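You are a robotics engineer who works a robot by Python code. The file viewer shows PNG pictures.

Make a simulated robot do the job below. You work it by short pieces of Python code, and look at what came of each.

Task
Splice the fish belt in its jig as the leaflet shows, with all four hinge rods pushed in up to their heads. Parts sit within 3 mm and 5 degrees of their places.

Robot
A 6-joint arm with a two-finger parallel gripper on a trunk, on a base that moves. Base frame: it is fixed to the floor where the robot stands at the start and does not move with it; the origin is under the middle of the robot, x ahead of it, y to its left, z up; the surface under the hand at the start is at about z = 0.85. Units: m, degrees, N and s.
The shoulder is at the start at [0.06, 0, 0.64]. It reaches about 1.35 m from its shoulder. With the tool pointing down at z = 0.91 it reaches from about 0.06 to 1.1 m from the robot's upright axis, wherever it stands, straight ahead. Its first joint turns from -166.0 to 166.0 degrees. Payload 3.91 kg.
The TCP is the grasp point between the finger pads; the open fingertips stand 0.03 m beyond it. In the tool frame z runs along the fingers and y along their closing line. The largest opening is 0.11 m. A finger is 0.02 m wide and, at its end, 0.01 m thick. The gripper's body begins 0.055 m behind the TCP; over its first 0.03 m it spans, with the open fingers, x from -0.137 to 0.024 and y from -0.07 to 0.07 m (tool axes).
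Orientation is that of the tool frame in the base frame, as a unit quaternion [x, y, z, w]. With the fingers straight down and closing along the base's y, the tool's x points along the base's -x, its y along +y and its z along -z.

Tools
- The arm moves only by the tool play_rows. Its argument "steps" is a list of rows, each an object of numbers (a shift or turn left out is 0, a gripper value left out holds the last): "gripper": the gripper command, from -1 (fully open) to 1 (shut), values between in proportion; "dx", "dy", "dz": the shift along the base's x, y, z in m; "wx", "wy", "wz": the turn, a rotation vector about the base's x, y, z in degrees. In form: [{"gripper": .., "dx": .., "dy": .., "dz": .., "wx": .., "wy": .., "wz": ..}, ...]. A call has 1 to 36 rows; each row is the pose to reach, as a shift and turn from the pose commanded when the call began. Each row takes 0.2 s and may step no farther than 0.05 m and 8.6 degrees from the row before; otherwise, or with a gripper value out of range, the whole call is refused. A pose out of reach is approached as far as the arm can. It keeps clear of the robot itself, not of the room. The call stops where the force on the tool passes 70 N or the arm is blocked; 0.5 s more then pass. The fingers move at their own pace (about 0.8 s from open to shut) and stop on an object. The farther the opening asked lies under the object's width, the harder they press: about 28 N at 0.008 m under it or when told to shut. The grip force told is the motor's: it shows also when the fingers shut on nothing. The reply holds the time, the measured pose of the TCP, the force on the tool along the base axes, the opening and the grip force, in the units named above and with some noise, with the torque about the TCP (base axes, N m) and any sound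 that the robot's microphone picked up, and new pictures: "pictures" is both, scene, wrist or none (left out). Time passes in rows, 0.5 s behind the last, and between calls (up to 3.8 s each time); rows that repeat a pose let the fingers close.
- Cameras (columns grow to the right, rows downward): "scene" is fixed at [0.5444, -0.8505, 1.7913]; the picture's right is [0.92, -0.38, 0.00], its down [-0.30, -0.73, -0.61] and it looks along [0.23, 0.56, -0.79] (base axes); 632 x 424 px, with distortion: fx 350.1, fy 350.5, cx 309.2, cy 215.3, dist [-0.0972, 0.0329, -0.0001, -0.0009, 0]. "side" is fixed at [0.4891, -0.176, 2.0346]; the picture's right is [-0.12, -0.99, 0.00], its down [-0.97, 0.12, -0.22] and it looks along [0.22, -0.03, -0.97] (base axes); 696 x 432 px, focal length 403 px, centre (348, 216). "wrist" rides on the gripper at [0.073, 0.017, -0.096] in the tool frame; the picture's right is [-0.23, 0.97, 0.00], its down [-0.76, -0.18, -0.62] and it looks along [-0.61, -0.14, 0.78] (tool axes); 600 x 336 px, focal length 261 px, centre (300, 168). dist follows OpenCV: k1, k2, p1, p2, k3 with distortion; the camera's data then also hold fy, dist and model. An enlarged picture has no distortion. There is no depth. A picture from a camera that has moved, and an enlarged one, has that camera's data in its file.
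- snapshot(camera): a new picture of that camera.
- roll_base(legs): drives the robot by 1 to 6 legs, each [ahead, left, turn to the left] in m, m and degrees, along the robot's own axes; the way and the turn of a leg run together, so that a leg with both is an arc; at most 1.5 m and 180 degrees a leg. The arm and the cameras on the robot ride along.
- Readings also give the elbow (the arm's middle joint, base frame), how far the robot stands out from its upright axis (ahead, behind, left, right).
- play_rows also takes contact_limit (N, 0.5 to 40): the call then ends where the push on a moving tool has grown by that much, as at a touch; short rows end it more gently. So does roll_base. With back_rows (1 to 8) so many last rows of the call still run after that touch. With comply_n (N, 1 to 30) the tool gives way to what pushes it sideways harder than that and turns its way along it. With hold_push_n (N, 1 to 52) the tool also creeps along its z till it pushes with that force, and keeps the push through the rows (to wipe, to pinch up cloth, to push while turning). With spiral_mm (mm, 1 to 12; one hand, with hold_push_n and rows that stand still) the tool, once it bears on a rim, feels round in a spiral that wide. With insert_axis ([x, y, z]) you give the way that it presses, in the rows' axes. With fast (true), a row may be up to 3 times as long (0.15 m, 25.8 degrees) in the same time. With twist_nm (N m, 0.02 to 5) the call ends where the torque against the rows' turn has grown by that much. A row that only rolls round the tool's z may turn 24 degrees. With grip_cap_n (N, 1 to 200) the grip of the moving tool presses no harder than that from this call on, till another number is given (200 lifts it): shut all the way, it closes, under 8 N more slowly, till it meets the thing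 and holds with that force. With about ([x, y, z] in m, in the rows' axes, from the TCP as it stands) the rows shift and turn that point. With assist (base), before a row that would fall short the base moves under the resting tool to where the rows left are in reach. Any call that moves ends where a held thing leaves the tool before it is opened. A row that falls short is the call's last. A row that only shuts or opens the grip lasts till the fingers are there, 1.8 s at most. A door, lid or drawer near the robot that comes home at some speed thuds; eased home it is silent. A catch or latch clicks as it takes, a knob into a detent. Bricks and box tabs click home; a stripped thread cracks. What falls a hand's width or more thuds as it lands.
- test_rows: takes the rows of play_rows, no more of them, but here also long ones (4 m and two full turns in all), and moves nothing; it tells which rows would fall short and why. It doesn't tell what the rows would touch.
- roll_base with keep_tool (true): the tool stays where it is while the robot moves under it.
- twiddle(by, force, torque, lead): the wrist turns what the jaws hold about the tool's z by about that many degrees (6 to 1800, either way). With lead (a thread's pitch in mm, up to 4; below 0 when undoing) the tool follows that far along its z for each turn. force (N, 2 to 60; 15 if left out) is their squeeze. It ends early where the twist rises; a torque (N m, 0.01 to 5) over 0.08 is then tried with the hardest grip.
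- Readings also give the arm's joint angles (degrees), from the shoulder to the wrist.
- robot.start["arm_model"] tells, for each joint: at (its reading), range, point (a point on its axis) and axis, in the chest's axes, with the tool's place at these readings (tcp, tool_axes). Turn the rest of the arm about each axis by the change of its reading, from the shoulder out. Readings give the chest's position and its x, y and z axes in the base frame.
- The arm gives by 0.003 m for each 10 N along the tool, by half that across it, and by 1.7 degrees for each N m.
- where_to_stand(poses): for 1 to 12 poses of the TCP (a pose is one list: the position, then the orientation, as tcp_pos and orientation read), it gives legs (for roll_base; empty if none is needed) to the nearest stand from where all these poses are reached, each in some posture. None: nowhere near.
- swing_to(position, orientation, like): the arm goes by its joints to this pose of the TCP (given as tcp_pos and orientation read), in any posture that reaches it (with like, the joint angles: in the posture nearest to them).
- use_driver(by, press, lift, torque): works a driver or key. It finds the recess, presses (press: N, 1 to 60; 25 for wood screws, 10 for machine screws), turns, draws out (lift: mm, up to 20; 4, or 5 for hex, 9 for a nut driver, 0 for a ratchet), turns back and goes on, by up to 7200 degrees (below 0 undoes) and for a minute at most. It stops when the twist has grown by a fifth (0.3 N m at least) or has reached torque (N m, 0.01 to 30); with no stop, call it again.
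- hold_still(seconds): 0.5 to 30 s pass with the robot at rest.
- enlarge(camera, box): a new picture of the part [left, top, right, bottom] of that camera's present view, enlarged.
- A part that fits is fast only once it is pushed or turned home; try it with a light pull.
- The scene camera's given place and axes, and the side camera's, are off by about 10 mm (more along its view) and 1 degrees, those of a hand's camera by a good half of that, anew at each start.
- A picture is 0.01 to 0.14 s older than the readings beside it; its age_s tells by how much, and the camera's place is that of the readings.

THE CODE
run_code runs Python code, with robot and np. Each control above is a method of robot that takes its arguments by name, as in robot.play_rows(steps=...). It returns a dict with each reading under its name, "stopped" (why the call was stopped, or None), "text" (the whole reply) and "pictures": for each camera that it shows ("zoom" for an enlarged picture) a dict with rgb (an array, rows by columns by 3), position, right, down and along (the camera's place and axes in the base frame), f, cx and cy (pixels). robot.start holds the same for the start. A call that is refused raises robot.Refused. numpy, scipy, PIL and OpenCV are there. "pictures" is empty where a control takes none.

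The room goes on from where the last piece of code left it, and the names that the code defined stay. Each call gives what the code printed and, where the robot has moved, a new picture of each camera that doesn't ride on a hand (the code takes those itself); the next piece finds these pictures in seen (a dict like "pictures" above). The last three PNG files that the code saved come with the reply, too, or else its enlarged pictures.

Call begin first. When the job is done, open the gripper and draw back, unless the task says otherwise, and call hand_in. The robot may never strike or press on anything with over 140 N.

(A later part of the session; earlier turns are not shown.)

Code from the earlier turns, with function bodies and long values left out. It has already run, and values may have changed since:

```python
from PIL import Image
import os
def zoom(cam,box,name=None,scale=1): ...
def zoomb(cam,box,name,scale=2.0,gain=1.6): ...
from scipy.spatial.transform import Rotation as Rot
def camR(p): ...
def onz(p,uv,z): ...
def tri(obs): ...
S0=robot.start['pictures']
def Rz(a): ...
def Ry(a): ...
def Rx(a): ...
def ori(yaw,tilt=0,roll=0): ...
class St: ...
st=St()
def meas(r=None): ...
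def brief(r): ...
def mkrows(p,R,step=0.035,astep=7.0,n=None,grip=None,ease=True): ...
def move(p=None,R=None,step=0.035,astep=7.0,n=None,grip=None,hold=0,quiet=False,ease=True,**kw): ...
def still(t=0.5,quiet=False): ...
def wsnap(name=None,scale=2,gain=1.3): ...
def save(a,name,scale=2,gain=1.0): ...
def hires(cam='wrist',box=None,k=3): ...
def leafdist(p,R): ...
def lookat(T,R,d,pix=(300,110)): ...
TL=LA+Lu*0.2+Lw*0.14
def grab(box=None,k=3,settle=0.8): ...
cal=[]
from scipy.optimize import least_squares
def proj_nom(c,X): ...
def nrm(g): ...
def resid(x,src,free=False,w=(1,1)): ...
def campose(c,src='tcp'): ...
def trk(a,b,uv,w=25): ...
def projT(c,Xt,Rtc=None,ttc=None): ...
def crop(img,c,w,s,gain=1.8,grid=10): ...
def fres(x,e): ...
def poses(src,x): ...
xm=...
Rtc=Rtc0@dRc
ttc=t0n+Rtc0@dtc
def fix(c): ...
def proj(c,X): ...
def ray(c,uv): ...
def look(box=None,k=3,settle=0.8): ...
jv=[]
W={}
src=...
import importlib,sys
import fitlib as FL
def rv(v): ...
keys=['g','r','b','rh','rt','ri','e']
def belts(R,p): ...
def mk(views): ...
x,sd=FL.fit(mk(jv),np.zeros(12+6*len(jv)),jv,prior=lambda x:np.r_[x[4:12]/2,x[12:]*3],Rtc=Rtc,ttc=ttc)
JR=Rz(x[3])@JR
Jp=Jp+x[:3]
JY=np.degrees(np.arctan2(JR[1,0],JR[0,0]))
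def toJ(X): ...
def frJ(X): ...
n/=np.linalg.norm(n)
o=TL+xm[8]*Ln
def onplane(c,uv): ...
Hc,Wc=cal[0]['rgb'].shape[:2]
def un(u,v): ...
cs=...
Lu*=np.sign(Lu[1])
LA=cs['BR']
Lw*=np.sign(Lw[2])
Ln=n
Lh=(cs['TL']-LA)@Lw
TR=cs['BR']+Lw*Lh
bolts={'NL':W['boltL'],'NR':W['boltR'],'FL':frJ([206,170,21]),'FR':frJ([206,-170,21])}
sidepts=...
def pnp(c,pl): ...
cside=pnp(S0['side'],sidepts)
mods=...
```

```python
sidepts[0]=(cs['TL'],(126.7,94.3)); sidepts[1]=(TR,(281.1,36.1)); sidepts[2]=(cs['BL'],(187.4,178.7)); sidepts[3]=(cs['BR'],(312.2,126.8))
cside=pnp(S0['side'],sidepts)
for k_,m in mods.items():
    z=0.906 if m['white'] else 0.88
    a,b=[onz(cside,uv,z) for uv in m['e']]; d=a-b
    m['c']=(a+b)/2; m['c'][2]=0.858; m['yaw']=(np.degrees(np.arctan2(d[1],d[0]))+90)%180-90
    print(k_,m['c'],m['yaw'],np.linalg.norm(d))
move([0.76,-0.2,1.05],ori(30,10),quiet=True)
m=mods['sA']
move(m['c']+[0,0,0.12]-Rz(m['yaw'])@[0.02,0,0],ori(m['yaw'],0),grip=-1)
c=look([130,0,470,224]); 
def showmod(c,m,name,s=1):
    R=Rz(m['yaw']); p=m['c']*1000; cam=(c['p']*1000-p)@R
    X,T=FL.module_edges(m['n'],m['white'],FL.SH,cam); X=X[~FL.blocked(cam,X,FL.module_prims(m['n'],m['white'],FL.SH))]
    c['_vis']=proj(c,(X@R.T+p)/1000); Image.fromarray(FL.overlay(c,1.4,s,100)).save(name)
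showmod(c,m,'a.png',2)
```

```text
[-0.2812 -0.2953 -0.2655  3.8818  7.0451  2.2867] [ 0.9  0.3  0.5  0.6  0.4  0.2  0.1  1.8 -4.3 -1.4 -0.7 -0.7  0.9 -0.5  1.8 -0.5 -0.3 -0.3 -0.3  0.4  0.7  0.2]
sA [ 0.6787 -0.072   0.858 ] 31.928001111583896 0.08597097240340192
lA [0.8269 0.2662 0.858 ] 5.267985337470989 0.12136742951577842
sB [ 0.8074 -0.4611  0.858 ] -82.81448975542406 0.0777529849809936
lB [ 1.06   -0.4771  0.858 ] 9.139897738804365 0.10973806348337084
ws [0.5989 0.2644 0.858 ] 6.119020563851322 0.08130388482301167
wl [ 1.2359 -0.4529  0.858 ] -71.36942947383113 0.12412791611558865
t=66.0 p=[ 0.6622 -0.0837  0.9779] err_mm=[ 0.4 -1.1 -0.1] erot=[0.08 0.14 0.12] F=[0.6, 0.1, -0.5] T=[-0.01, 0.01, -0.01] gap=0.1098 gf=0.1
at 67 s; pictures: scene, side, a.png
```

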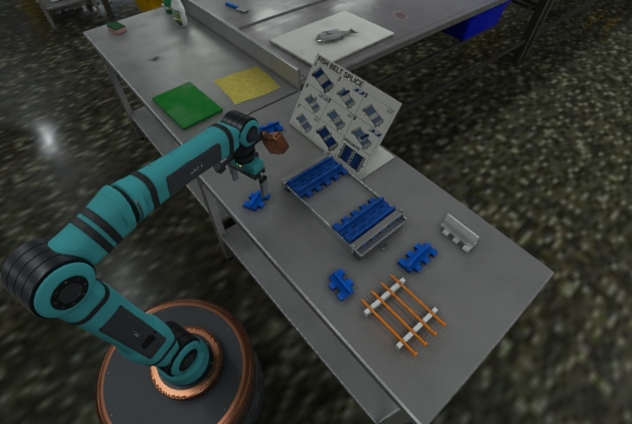

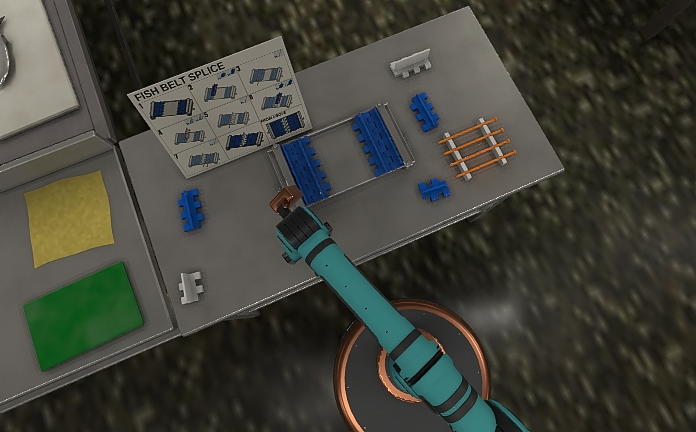

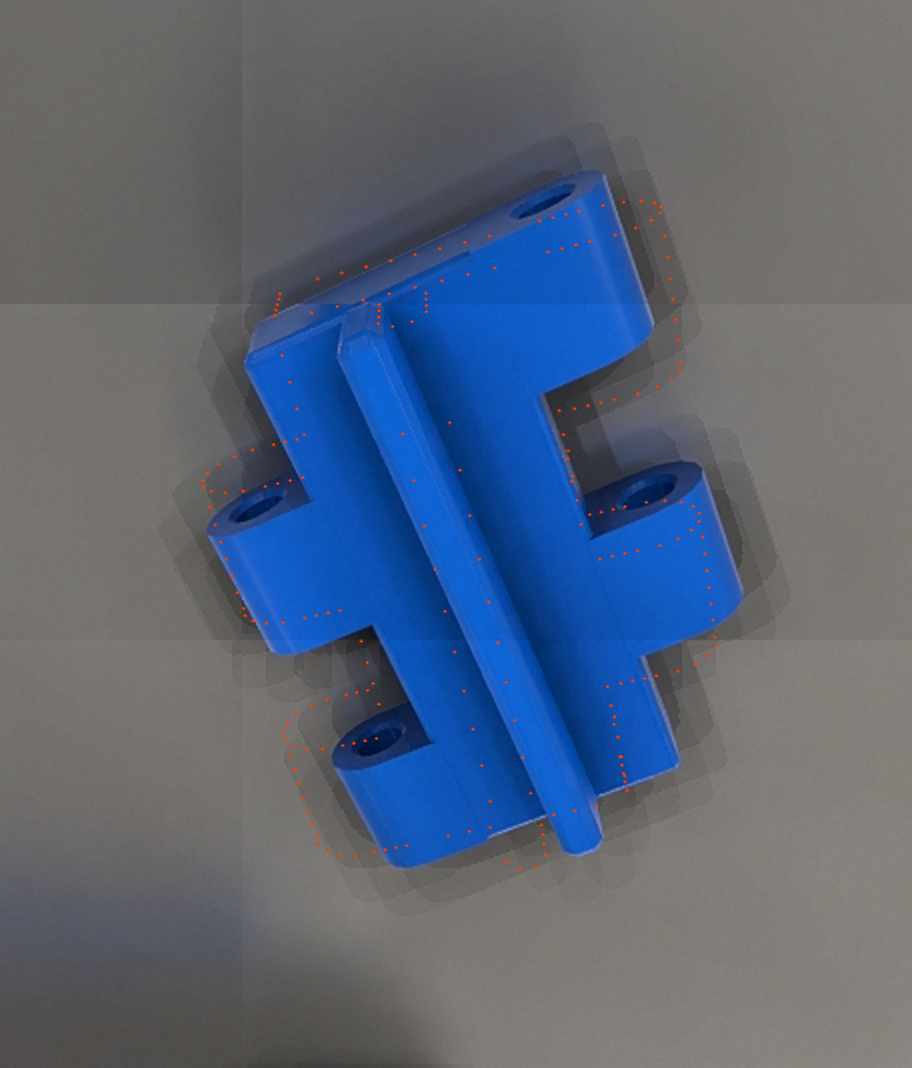

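```python
def score(c,R,p,mods_,S=None,w=3):
    S=S or FL.SH; tot=[];
    for m in mods_:
        if not m.get('use',True): continue
        cam=(p-m['p'])@m['R']; X,T=FL.module_edges(m['n'],m['white'],S,cam)
        ok=~FL.blocked(cam,X,FL.module_prims(m['n'],m['white'],S)); X=X[ok]@m['R'].T+m['p']; T=T[ok]@m['R'].T
        uv=FL.pj(c,R,p,X); tv=FL.pj(c,R,p,X+0.1*T)-uv; tv/=np.linalg.norm(tv,axis=1)[:,None]
        off,sg=FL.search(c,uv,np.c_[-tv[:,1],tv[:,0]],w); tot.append((np.abs(off)<1.2)*np.minimum(sg,1.5)/1.5)
    return np.concatenate(tot).mean()
def locate(cs_,m,yaws=(0,),ws=(30,20,12,6,3,3),name='a.png',zs=1.0):
    best=None
    for dy in yaws:
        def scene(x,vi):
            c=cs_[vi]; return c['R'],c['p']*1000,[dict(n=m['n'],white=m['white'],R=Rz(m['yaw']+x[3]),p=m['c']*1000+x[:3])],FL.SH
        x,sd=FL.fit(scene,[0,0,0,dy],cs_,ws=ws,prior=lambda x:np.array([x[2]*zs]),Rtc=Rtc,ttc=ttc,verbose=False)
        sc=score(cs_[0],*scene(x,0)[:3]); print(dy,x,round(sc,2))
        if best is None or sc>best[0]: best=(sc,x,cs_[0]['_vis'])
    x=best[1]; m['c']=m['c']+x[:3]/1000; m['yaw']+=x[3]; cs_[0]['_vis']=best[2]
    print('located',m['c'],m['yaw'])
    if name: Image.fromarray(FL.overlay(cs_[0],1.4,2,50)).save(name)
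locate([c],m,yaws=(-12,0,12),zs=0.3)
```

```text
-12 [  5.7964   4.186  -29.771   -6.8194] 0.13
0 [-0.7931  1.4432 -0.2095 10.6692] 0.82
12 [-0.7931  1.4432 -0.2095 10.6693] 0.82
located [ 0.678  -0.0706  0.8578] 42.59724993681348
at 67 s; pictures: a.png
```

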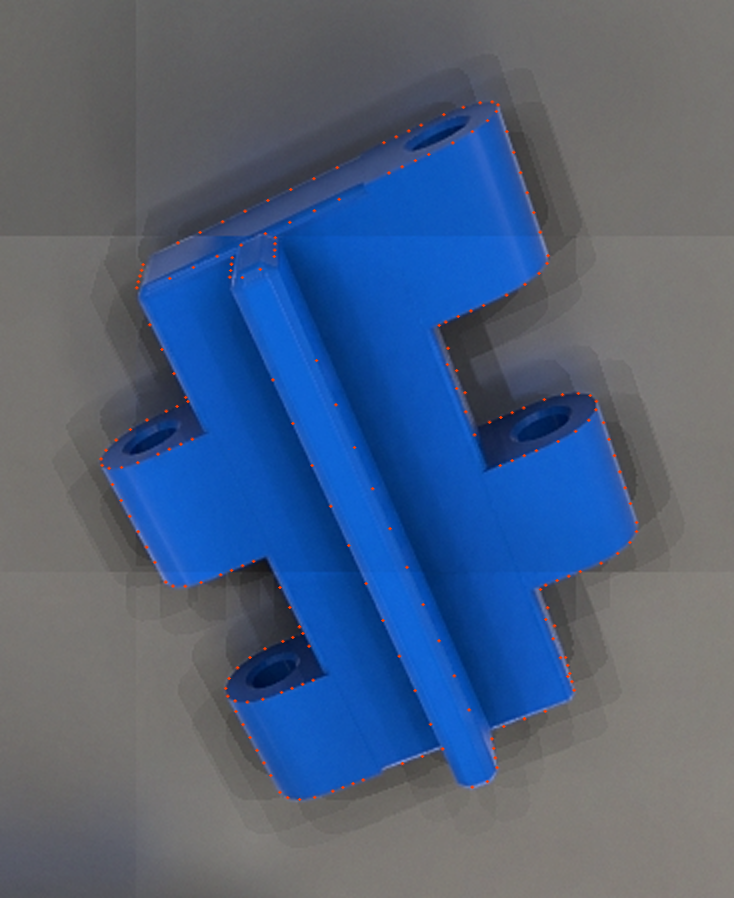

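```python
def gcmd(gap_mm): return float(np.clip(1-2*gap_mm/110,-1,1))
def pick(m,off=0,tipz=10.0,yaw=None,tilt=0):
    yaw=m['yaw'] if yaw is None else yaw
    R=ori(yaw,tilt); tip=m['c']+Rz(yaw)@[off/1000,0,tipz/1000]; p=tip-R[:,2]*0.03
    move(p+[0,0,0.03+(0.035 if m['white'] else 0)],R,grip=gcmd(26),hold=1)
    r=move(p,R,step=0.01,contact_limit=6,hold=1)
    if r['stopped']: return r
    r=move(grip=1,hold=3)
    return r
r=pick(m,off=-8)
if not r['stopped']:
    move(st.p+[0,0,0.03],step=0.01); 
    c=look([130,0,470,280]); save(c['rgb'],'a.png',1.2,1.4)
```

```text
t=67.9 p=[ 0.6721 -0.0761  0.9289] err_mm=[ 0.  -0.1  1.1] erot=[0.17 0.19 0.11] F=[0.3, -0.2, -0.6] T=[-0.03, -0.02, 0.03] gap=0.026 gf=0.1
t=69.7 p=[ 0.6718 -0.0746  0.8996] err_mm=[-0.3  1.4  1.8] erot=[ 0.11  0.04 -0.14] F=[-1.0, 1.0, 0.4] T=[0.02, -0.01, -0.01] gap=0.026 gf=0.1
t=70.9 p=[ 0.6723 -0.0748  0.8993] err_mm=[0.2 1.2 1.5] erot=[ 0.11  0.04 -0.14] F=[-0.2, 0.3, -0.6] T=[0.03, -0.04, -0.02] gap=0.0051 gf=27.8 mF=[0.13, 0.12, 0.1]
t=72.4 p=[ 0.672  -0.0747  0.9275] err_mm=[-0.1  1.3 -0.3] erot=[ 0.11  0.04 -0.14] F=[-0.1, -0.3, -0.9] T=[0.01, 0.0, 0.01] gap=0.0051 gf=28.4
at 73 s; pictures: scene, side, a.png
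```

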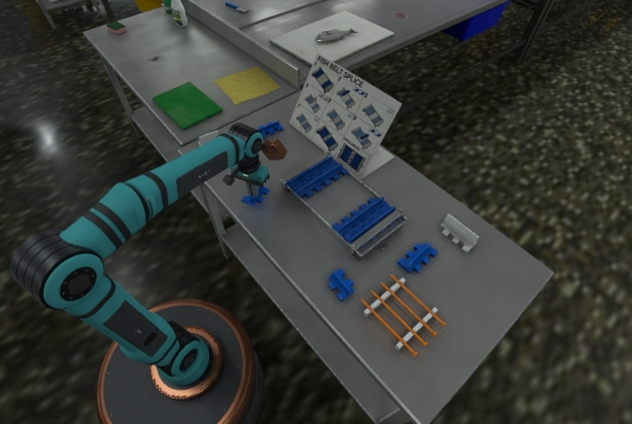

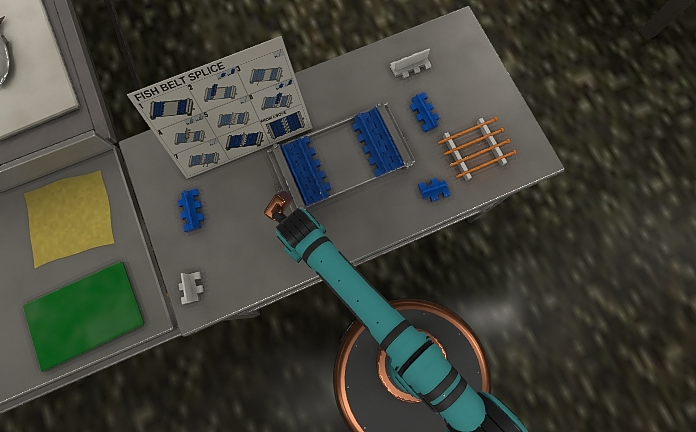

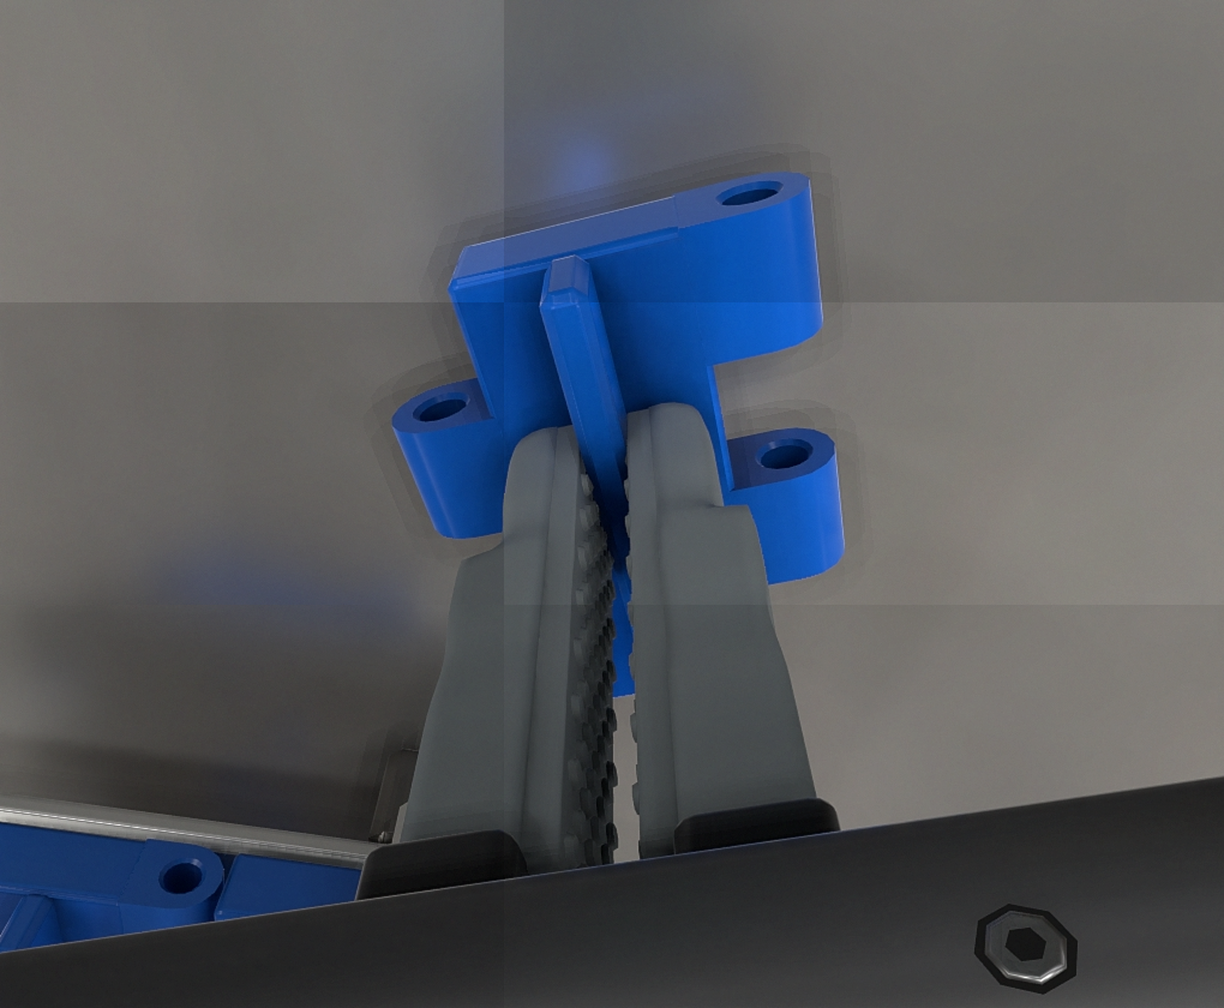

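```python
def mkmod(n,white,x,y,z=0,use=True,R=None): return dict(n=n,white=white,R=np.eye(3) if R is None else R,p=np.array([x,y,z],float),use=use)
FIXED=[mkmod(5,False,100,100),mkmod(5,False,100,-100),mkmod(5,False,100,150),mkmod(5,False,100,-150)]
clampP=[FL.boxp(-15,215,s*170-13,s*170+13,7,24) for s in(1,-1)]
FIXED.append(dict(prims=clampP,R=np.eye(3),p=np.zeros(3),use=False))
placed={}
held={}
def inhand(c,m,off,tipz=10.0,name='a.png',ws=(16,10,5,3,3),tilt=0):
    Rh0=ori(0,tilt).T; ph0=np.array([0,0,30.])+Rh0@np.array([-off,0,-tipz])
    def scene(x,vi): return Rtc,ttc*1000,[dict(n=m['n'],white=m['white'],R=Rh0@rv(x[3:6]),p=ph0+Rh0@x[:3])],FL.SH
    x,sd=FL.fit(scene,np.zeros(6),[c],ws=ws,prior=lambda x:x/np.array([3,1,3,2,2,2]),Rtc=Rtc,ttc=ttc)
    held.clear(); held.update(scene(x,0)[2][0]); print('inhand',x,sd)
    if name: Image.fromarray(FL.overlay(c,1.4,1.5,50)).save(name)
def camJ(c): return JR.T@c['R'],toJ(c['p'])
def rel(c,name='a.png',ws=(12,8,5,3,3),free=(),s=1.3,refit=True):
    """fits camera in jig frame + held module in tool frame + free placed modules"""
    Rc0,pc0=camJ(c); free=list(free)
    def scene(x,vi):
        Rc=rv(x[3:6]/10)@Rc0; pc=pc0+x[:3]; ms=list(FIXED)
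        for k_,m in placed.items():
            m=dict(m)
            if k_ in free:
                d=x[12+4*free.index(k_):16+4*free.index(k_)]; m['p']=m['p']+d[:3]; m['R']=Rz(d[3])@m['R']
            ms.append(m)
        if held:
            RT=Rc@Rtc.T; pT=pc-RT@ttc*1000; m=dict(held)
            m['p']=pT+RT@(held['p']+held['R']@x[6:9]); m['R']=RT@held['R']@rv(x[9:12]); ms.append(m)
        return Rc,pc,ms,FL.SH
    wts=np.r_[[1,1,1],[1,1,1],[1,1,1],[1,1,1],[0.5,0.5,3,0.5]*len(free)]
    x,sd=FL.fit(scene,np.zeros(12+4*len(free)),[c],ws=ws,prior=lambda x:x*wts,Rtc=Rtc,ttc=ttc)
    Rc,pc,ms,_=scene(x,0); print('cam corr',x[:6].round(2),'hand corr',x[6:12].round(2))
    out={'Rc':Rc,'pc':pc}; out['RT']=Rc@Rtc.T; out['pT']=pc-out['RT']@ttc*1000
    for k_,m in zip(list(placed),ms[len(FIXED):]):
        if k_ in free:
            placed[k_]=m; print(k_,m['p'].round(2),Rot.from_matrix(m['R']).as_rotvec(degrees=True).round(2))
    if held:
        m=ms[-1]; out['p']=m['p']; out['R']=m['R']
        if refit: held['p']=held['p']+held['R']@x[6:9]; held['R']=held['R']@rv(x[9:12])
        print('held in jig',m['p'].round(2),Rot.from_matrix(m['R']).as_rotvec(degrees=True).round(2))
    if name: Image.fromarray(FL.overlay(c,1.4,s,40)).save(name)
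    return out
def tcp_for(pJ,RJ=np.eye(3)):
    R=JR@RJ@held['R'].T; return frJ(pJ)-R@held['p']/1000,R
inhand(c,m,-8)
move(st.p+[0,0,0.08])
p,R=tcp_for([160,50,70]); print(p,leafdist(p,R)); move(p,R)
p,R=tcp_for([160,50,28]); print(p,leafdist(p,R)); move(p,R,step=0.015,contact_limit=5)
c=look([0,0,600,280]); o=rel(c,'b.png')
```

```text
fit n 118 of 120 med 0.46 inl 0.88
inhand [-0.5177  0.0703 -0.5842 -0.7    -0.1049 -0.1907] [0.0896 0.0581 0.1974 0.2077 0.2085 0.0933]
t=74.7 p=[ 0.6716 -0.0747  1.009 ] err_mm=[-0.5  1.3  1.2] erot=[ 0.07  0.15 -0.14] F=[-0.3, 0.6, -0.1] T=[0.02, -0.01, -0.01] gap=0.0051 gf=27.9
[ 0.9679 -0.1357  1.0077] (np.float64(0.061073518489734455), np.float64(0.9768315466116234))
t=77.4 p=[ 0.9677 -0.134   1.0073] err_mm=[-0.2  1.7 -0.4] erot=[0.09 0.27 0.5 ] F=[-0.5, 0.2, 0.0] T=[0.01, -0.01, -0.02] gap=0.0051 gf=28.6
[ 0.9679 -0.1357  0.9657] (np.float64(0.040074160037030654), np.float64(0.9348315466116234))
t=79.6 p=[ 0.9682 -0.1343  0.9672] err_mm=[0.3 1.4 1.5] erot=[0.09 0.27 0.5 ] F=[-0.4, -0.1, -0.9] T=[0.06, -0.01, -0.01] gap=0.0051 gf=28.2
fit n 543 of 573 med 0.33 inl 0.85
cam corr [ 0.65 -0.42 -1.22  0.9   0.99 -0.47] hand corr [-0.04  0.    0.07  0.11  0.1  -0.  ]
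held in jig [160.4   50.68  28.26] [0.41 0.42 0.39]
at 80 s; pictures: scene, side, a.png
```

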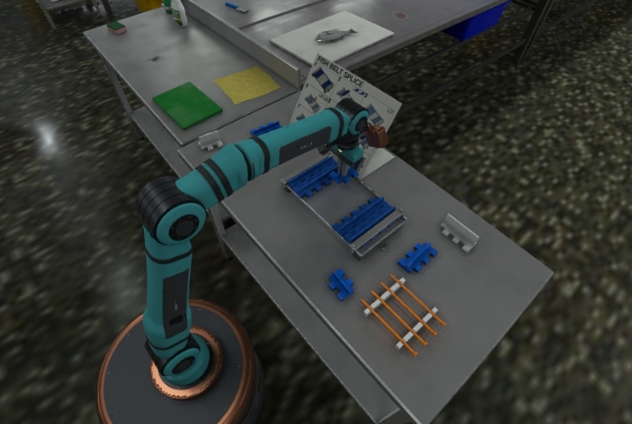

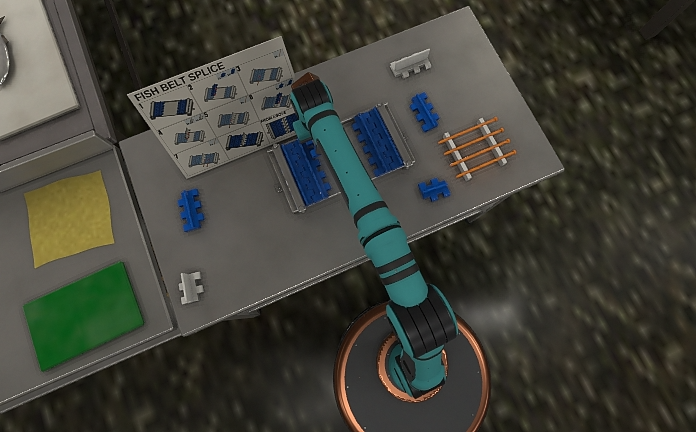

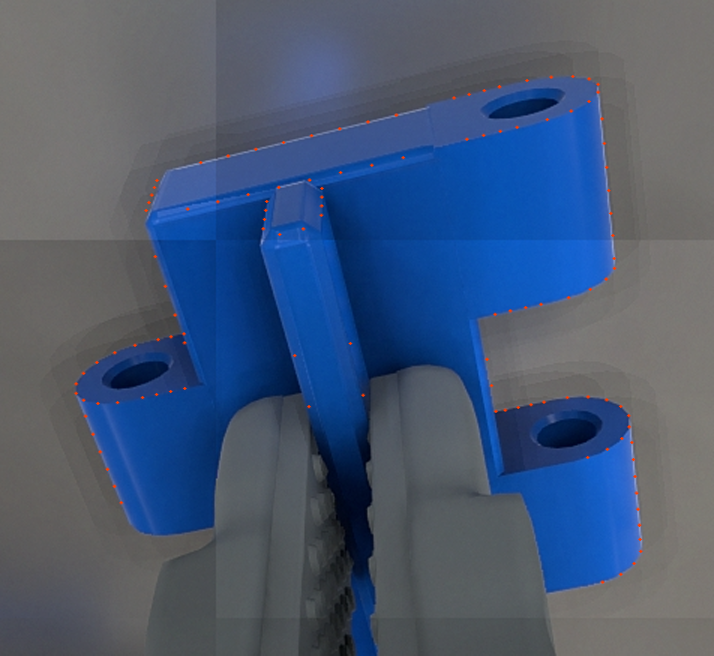

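```python
def sv(a,name):
    im=Image.fromarray(a); f=min(1,1800/im.width,1500/im.height)
    if f<1: im=im.resize((int(im.width*f),int(im.height*f)),Image.LANCZOS)
    im.save(name)
_ov=FL.overlay
def ov(c,gain=1.4,s=1,pad=60,key='_vis'):
    uv=c[key]; ext=np.ptp(uv,axis=0)+2*pad; return _ov(c,gain,min(s,1800/ext[0],1400/ext[1]),pad,key)
FL.overlay=ov
sv(FL.overlay(c,1.4,1.3,40),'b.png')
```

```text
at 80 s; pictures: b.png
```

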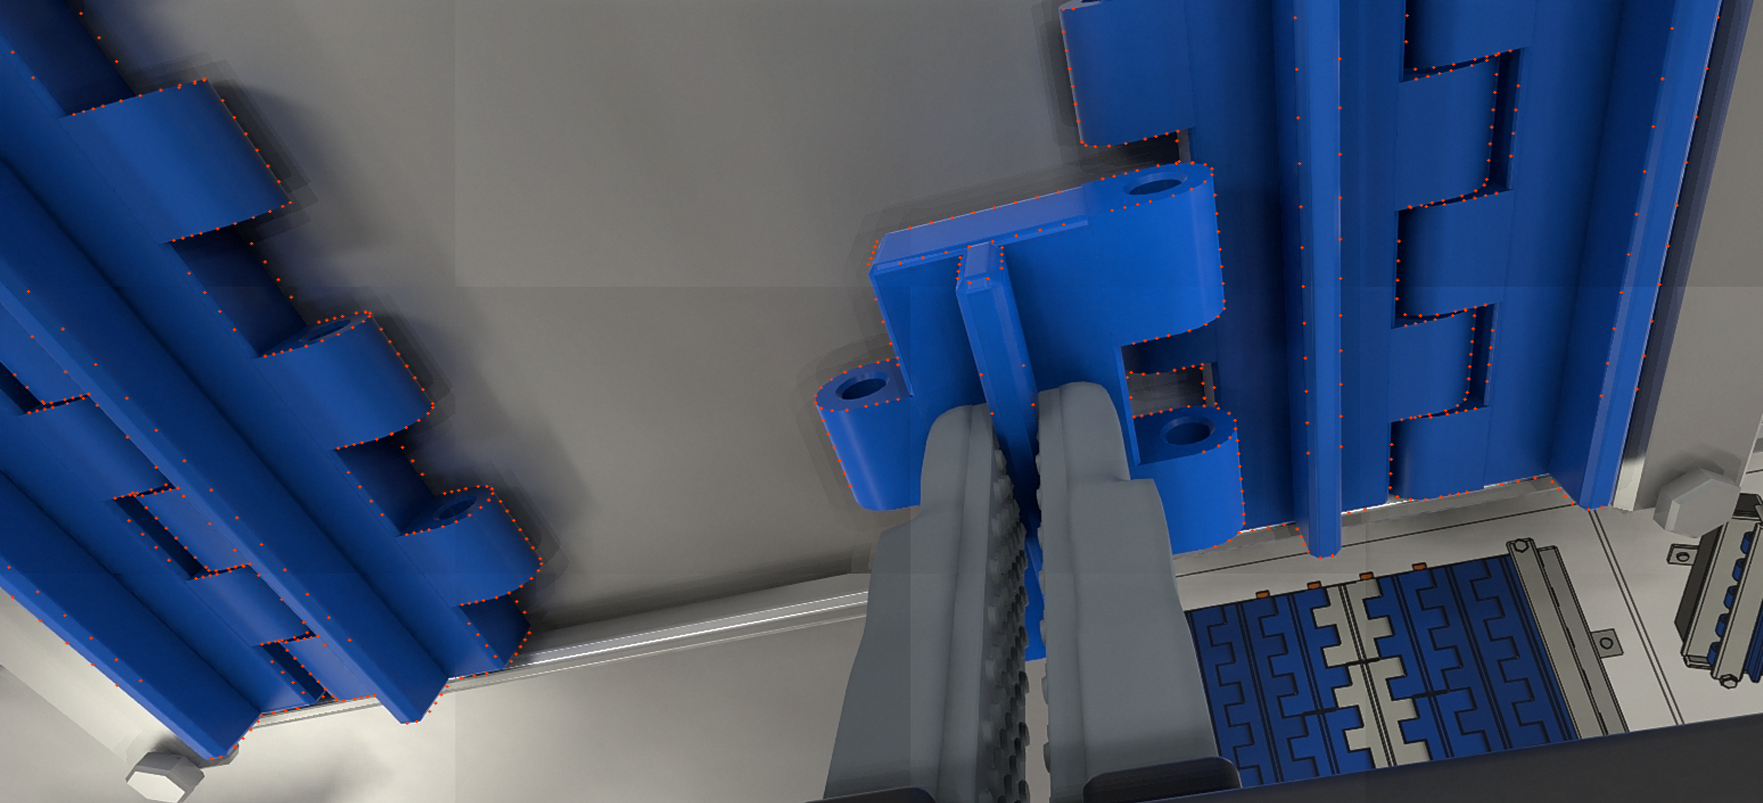

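```python
def servo(o,tp,tR=np.eye(3),gain=1.0,rot=True,step=0.004,limit=4,**kw):
    dR=tR@o['R'].T if rot else np.eye(3)
    dR=Rot.from_rotvec(Rot.from_matrix(dR).as_rotvec()*gain).as_matrix()
    tp=np.array(tp,float); d=tp-o['p']; d[:2]*=gain
    pT=o['p']+d+dR@(o['pT']-o['p'])
    return move(st.p+JR@(pT-o['pT'])/1000,JR@dR@JR.T@st.R,step=step,contact_limit=limit,**kw)
def chk(name='a.png',box=[30,0,570,224],**kw):
    global c,o
    c=look(box); o=rel(c,name,**kw); print('F',st.last['mean force'],st.last['tcp_pos']); return o
servo(o,[160,49.3,18]); chk()
```

```text
t=81.7 p=[ 0.968  -0.1369  0.9544] err_mm=[ 0.4  0.  -1. ] erot=[-0.11  0.03  0.43] F=[0.2, -0.1, -0.2] T=[0.01, 0.03, 0.03] gap=0.0051 gf=27.8
fit n 494 of 528 med 0.3 inl 0.83
cam corr [ 0.07  0.41  0.13  0.66  1.13 -0.29] hand corr [ 0.06  0.   -0.09  0.04 -0.01 -0.01]
held in jig [159.67  49.51  16.96] [-0.25 -0.17 -0.11]
F [0.28, 0.07, -0.76] [0.9679, -0.1369, 0.9543]
at 83 s; pictures: scene, side, a.png
```

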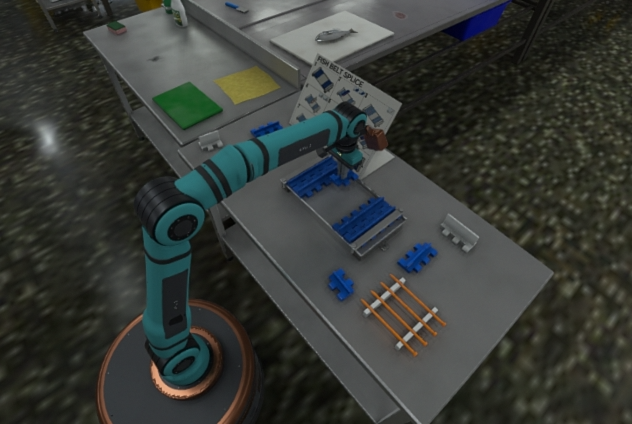

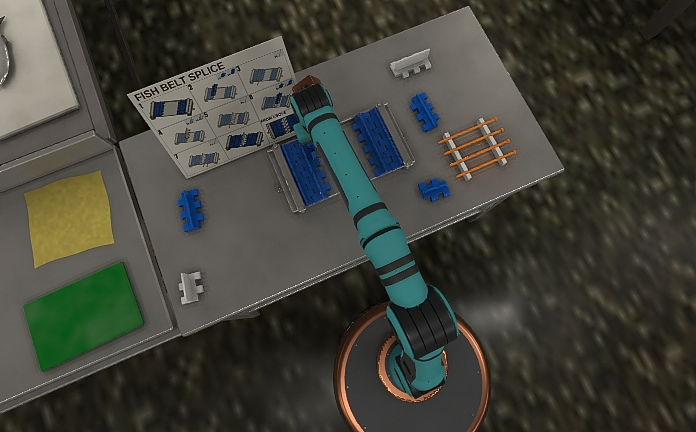

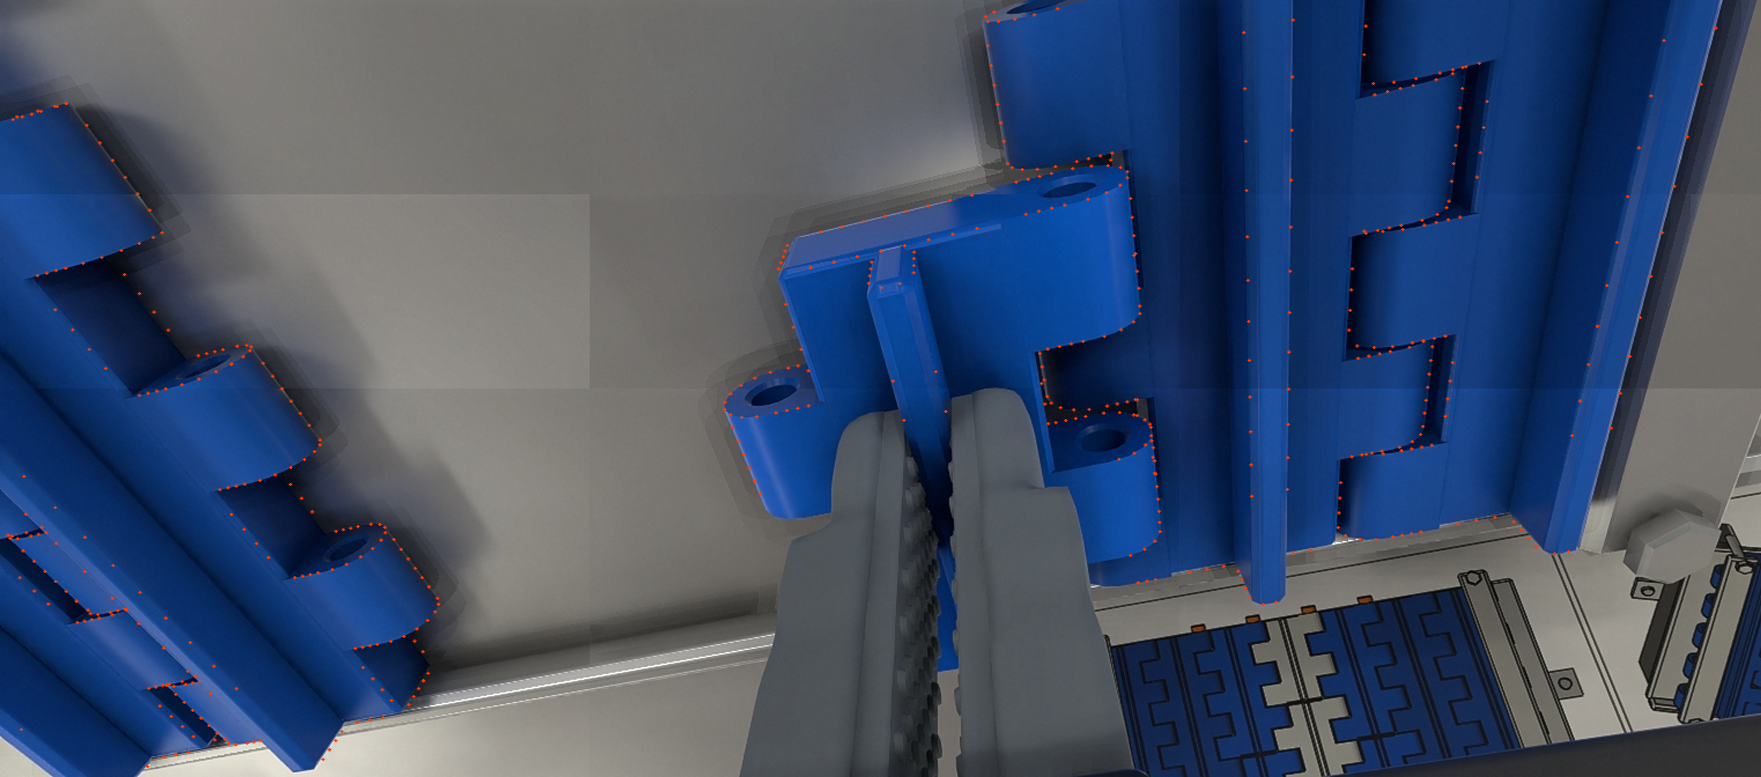

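```python
servo(o,[160,49.5,4],rot=False,step=0.003); chk()
```

```text
t=84.1 p=[ 0.9682 -0.1363  0.9416] err_mm=[ 0.3  0.6 -0.8] erot=[-0.11  0.03  0.43] F=[-0.4, 0.3, -0.2] T=[0.0, 0.02, 0.0] gap=0.0051 gf=27.7
fit n 432 of 460 med 0.38 inl 0.88
cam corr [ 0.43  0.39  0.04  0.52  0.97 -1.12] hand corr [ 0.16 -0.06 -0.16 -0.03 -0.29 -0.03]
held in jig [160.01  49.65   3.57] [-0.33 -0.45 -0.16]
F [0.17, 0.01, -0.48] [0.968, -0.1364, 0.9416]
at 85 s; pictures: scene, side, a.png
```

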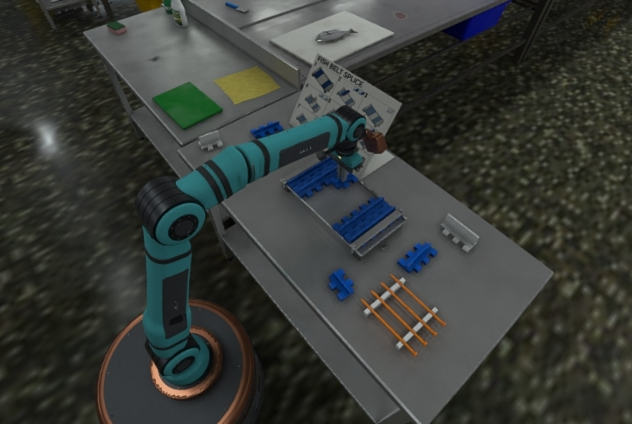

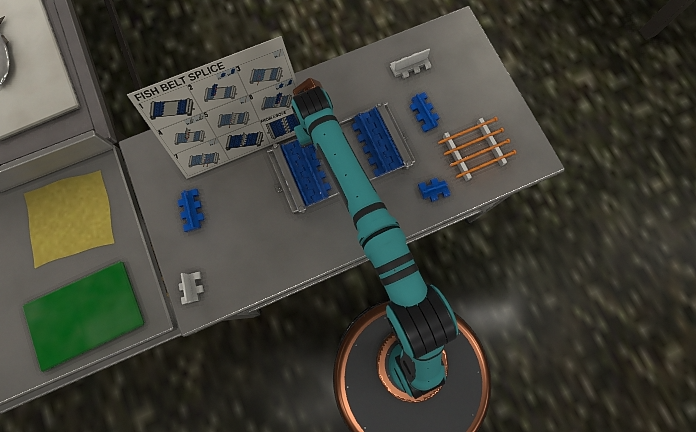

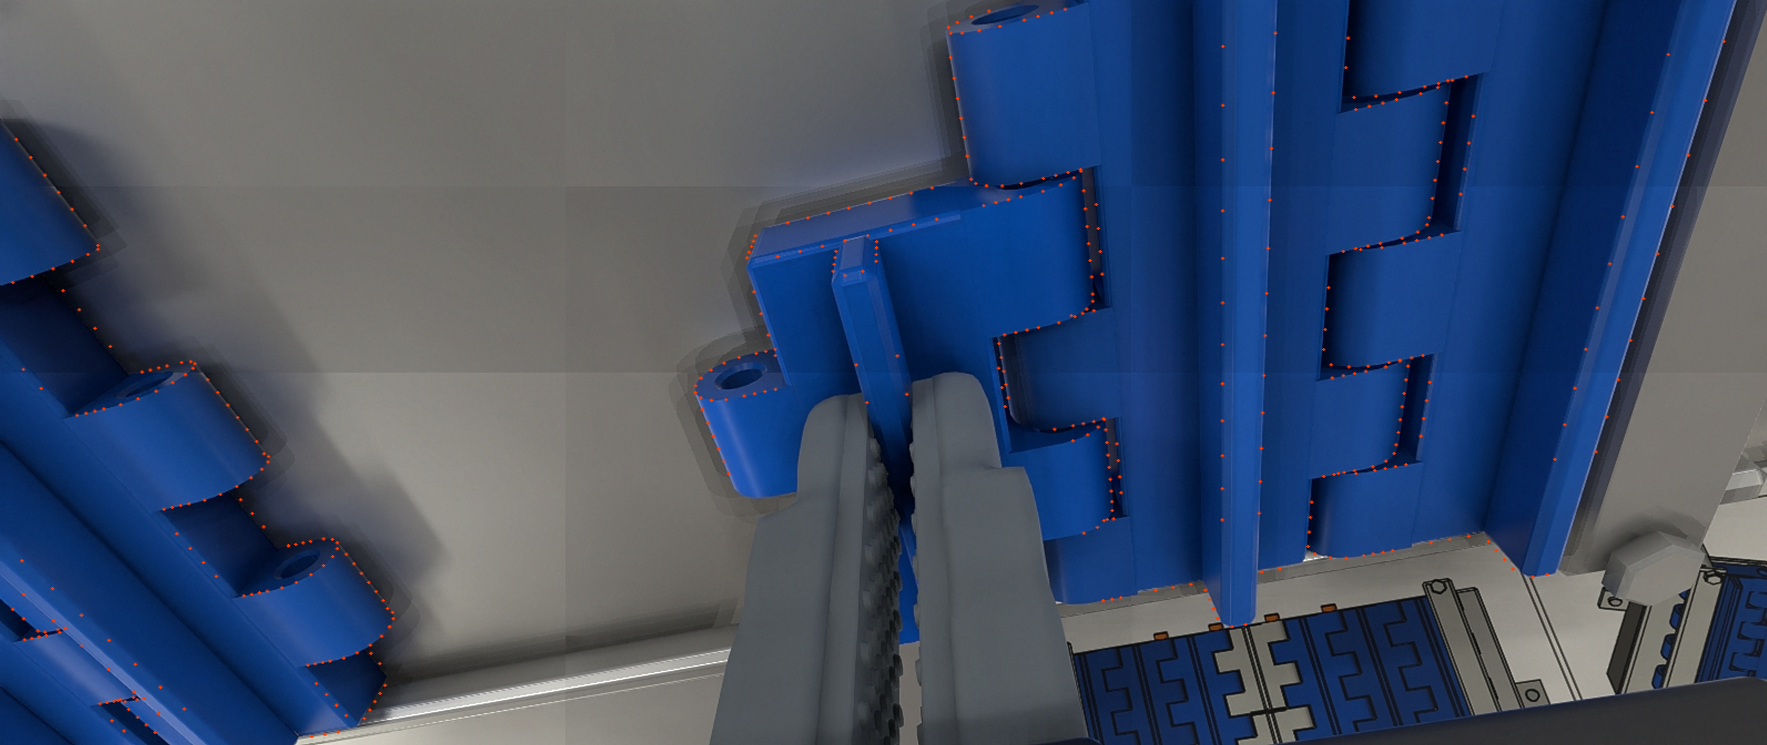

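```python
servo(o,[160,50.1,-0.5],rot=True,gain=0.7,step=0.002,limit=6); chk(None)
```

```text
t=86.1 p=[ 0.9676 -0.1357  0.9383] err_mm=[-0.4  1.  -0.1] erot=[-0.09  0.26  0.21] F=[-0.4, -0.2, 0.2] T=[0.01, -0.03, 0.02] gap=0.0051 gf=27.7
fit n 420 of 448 med 0.34 inl 0.84
cam corr [ 0.65  0.24  0.3   0.11  0.91 -0.33] hand corr [-0.02 -0.02 -0.   -0.08 -0.03  0.  ]
held in jig [160.54  49.83   0.37] [-0.16 -0.11 -0.14]
F [-0.39, 0.38, 0.48] [0.9676, -0.1357, 0.9382]
at 87 s; pictures: scene, side, 353_zoom.png, 354_zoom.png, 355_zoom.png
```

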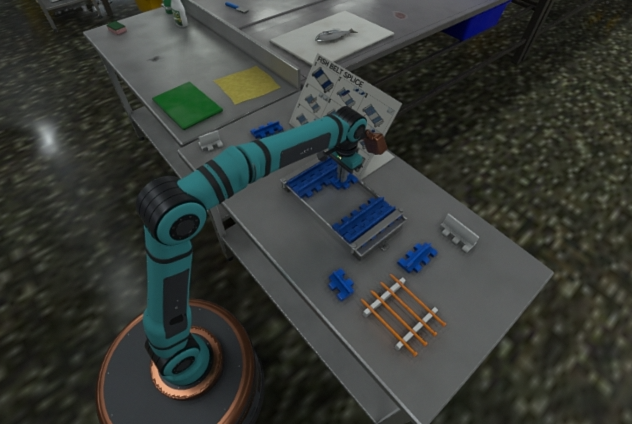

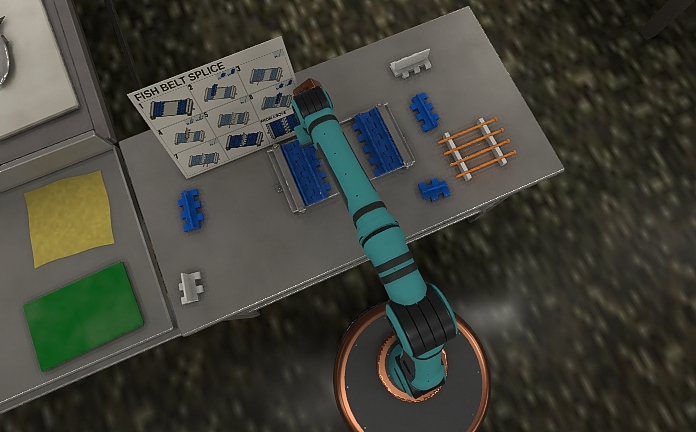

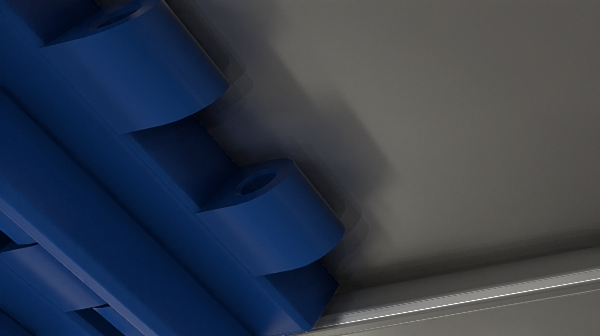

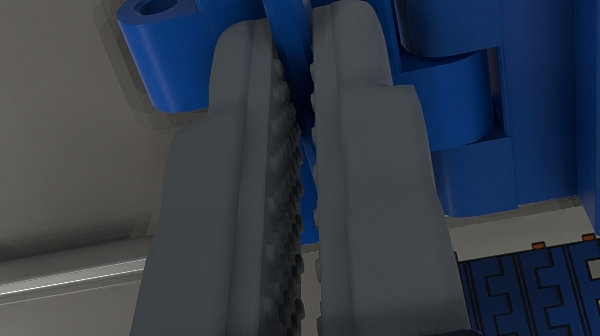

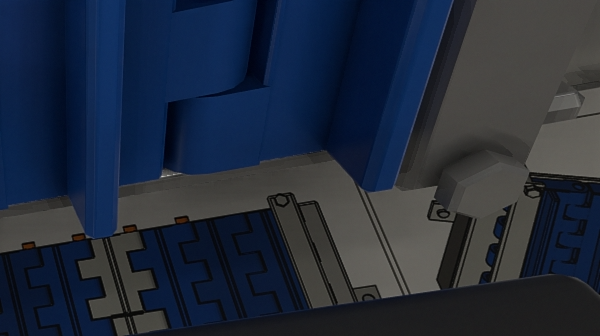

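```python
def release(key,dz=-0.4,dj=(0,0),gap=20,up=0.045):
    global placed
    move(st.p+JR@np.array([dj[0],dj[1],dz])/1000,n=1,grip=gcmd(gap),hold=2)
    placed[key]=dict(n=held['n'],white=held['white'],R=np.eye(3),p=np.array([o['p'][0],o['p'][1],0.]),use=True); held.clear()
    move(st.p+[0,0,up],step=0.012,quiet=True)
    move(st.p+JR@[-0.02,0,0.01],grip=-1,hold=2,quiet=True)
release('r1s',dj=(-0.3,0.1))
chk(free=['r1s'])
```

```text
t=87.9 p=[ 0.9665 -0.1359  0.9378] err_mm=[-1.2  0.8 -0.2] erot=[-0.09  0.26  0.21] F=[0.5, 0.5, -0.1] T=[0.01, 0.01, 0.04] gap=0.0201 gf=0.0 mF=[-0.01, -0.14, -0.02]
fit n 696 of 705 med 0.37 inl 0.92
cam corr [-0.03  0.16 -0.51 -0.51  0.63  0.02] hand corr [-0. -0. -0. -0.  0. -0.]
r1s [160.55  49.75   0.17] [ 0.    0.   -0.06]
F [0.18, 0.07, 0.01] [0.9499, -0.1407, 0.9918]
at 91 s; pictures: scene, side, a.png
```

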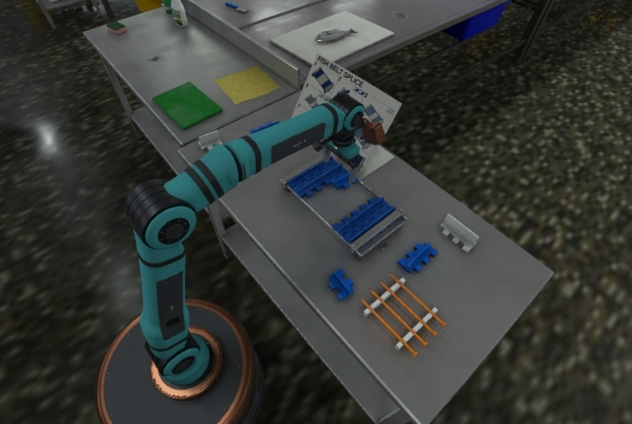

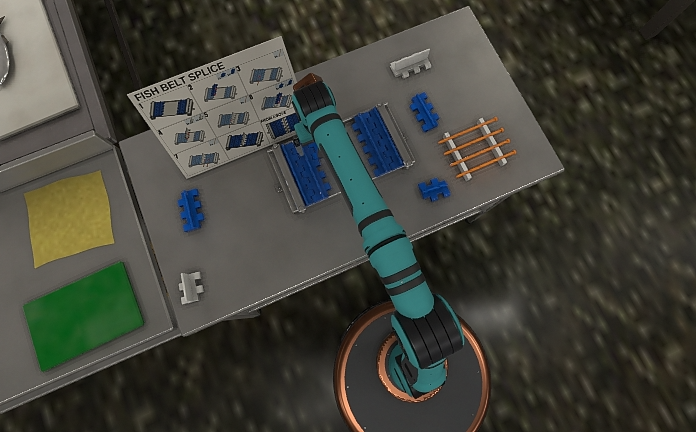

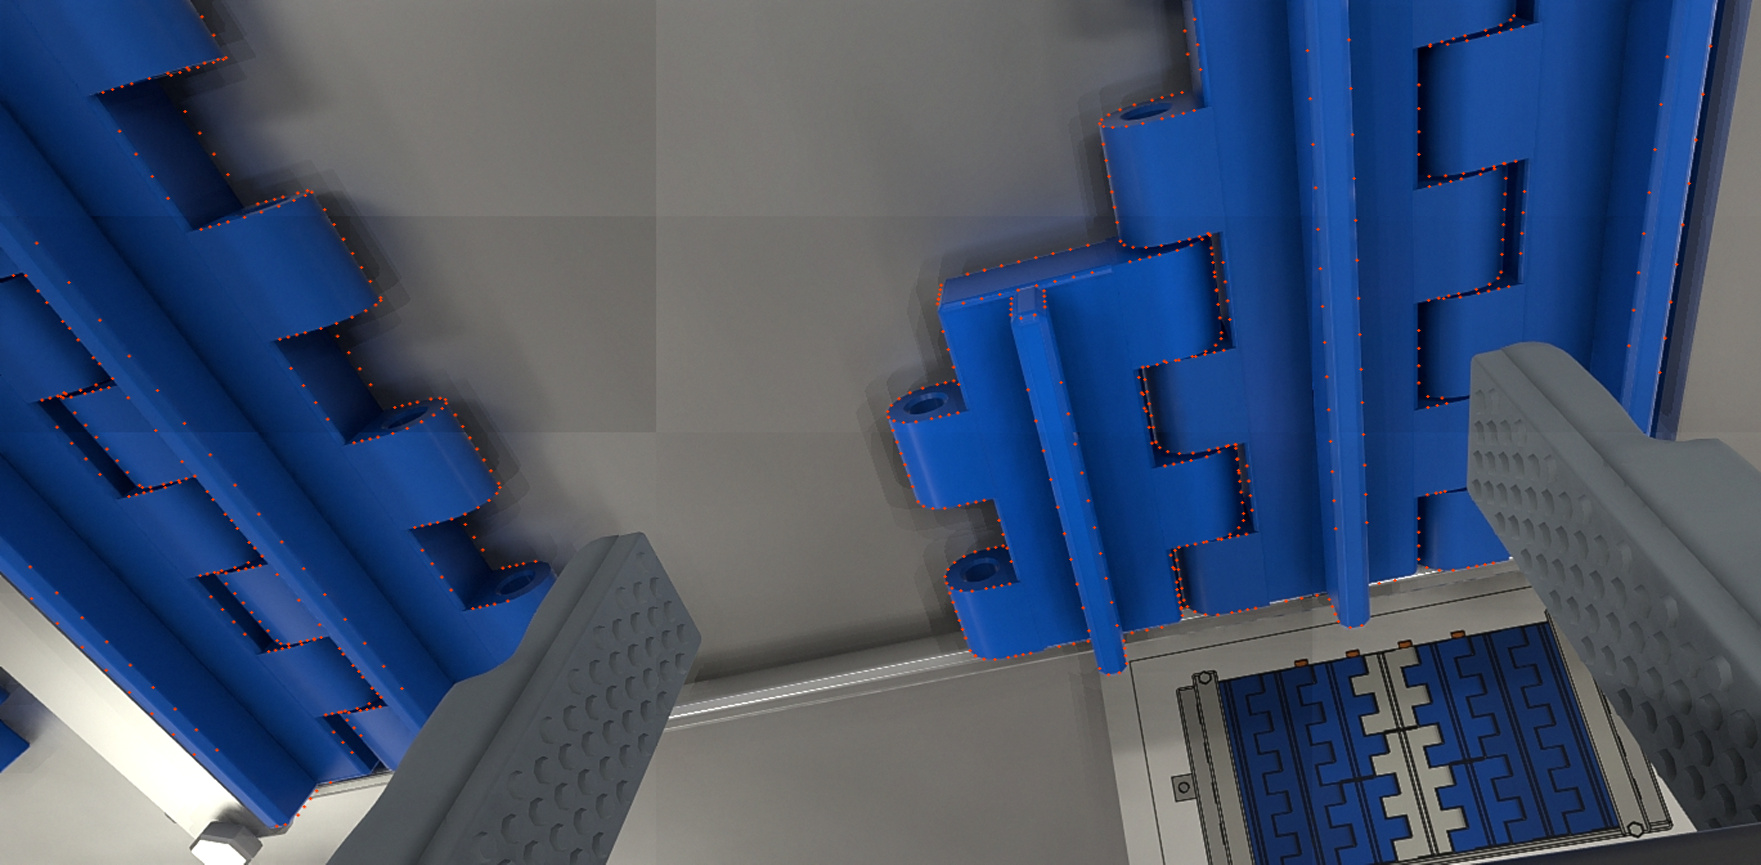

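```python
def pathok(p,R,n=12):
    w=Rot.from_matrix(R@st.R.T).as_rotvec()
    return min(leafdist(st.p+(np.array(p)-st.p)*f,Rot.from_rotvec(w*f).as_matrix()@st.R)[0] for f in np.linspace(0,1,n))
def go(p,R,**kw):
    d=pathok(p,R); assert d>0.012,d
    return move(p,R,**kw)
m=mods['lA']
go(frJ([90,50,140]),st.R,quiet=True)
go(m['c']+[0,0,0.15]-Rz(m['yaw'])@[0.02,0,0],ori(m['yaw'],0),grip=-1)
c=look([130,0,470,224]); locate([c],m,yaws=(-8,0,8),zs=1)
print(leafdist(m['c']+[0,0,0.04],ori(m['yaw'])))
```

```text
t=95.6 p=[0.8058 0.2646 1.008 ] err_mm=[-1.2  0.3  0. ] erot=[0.1  0.23 0.35] F=[0.7, -0.2, -0.5] T=[0.02, 0.01, -0.01] gap=0.11 gf=0.0
-8 [ 4.1925  5.6382 -0.2205  4.7522] 0.82
0 [ 4.1925  5.6382 -0.2206  4.7523] 0.82
8 [ 4.1925  5.6382 -0.2206  4.7523] 0.82
located [0.8311 0.2718 0.8578] 10.020216663418488
(np.float64(0.025636398408163483), np.float64(0.8677794749136757))
at 96 s; pictures: scene, side, a.png
```

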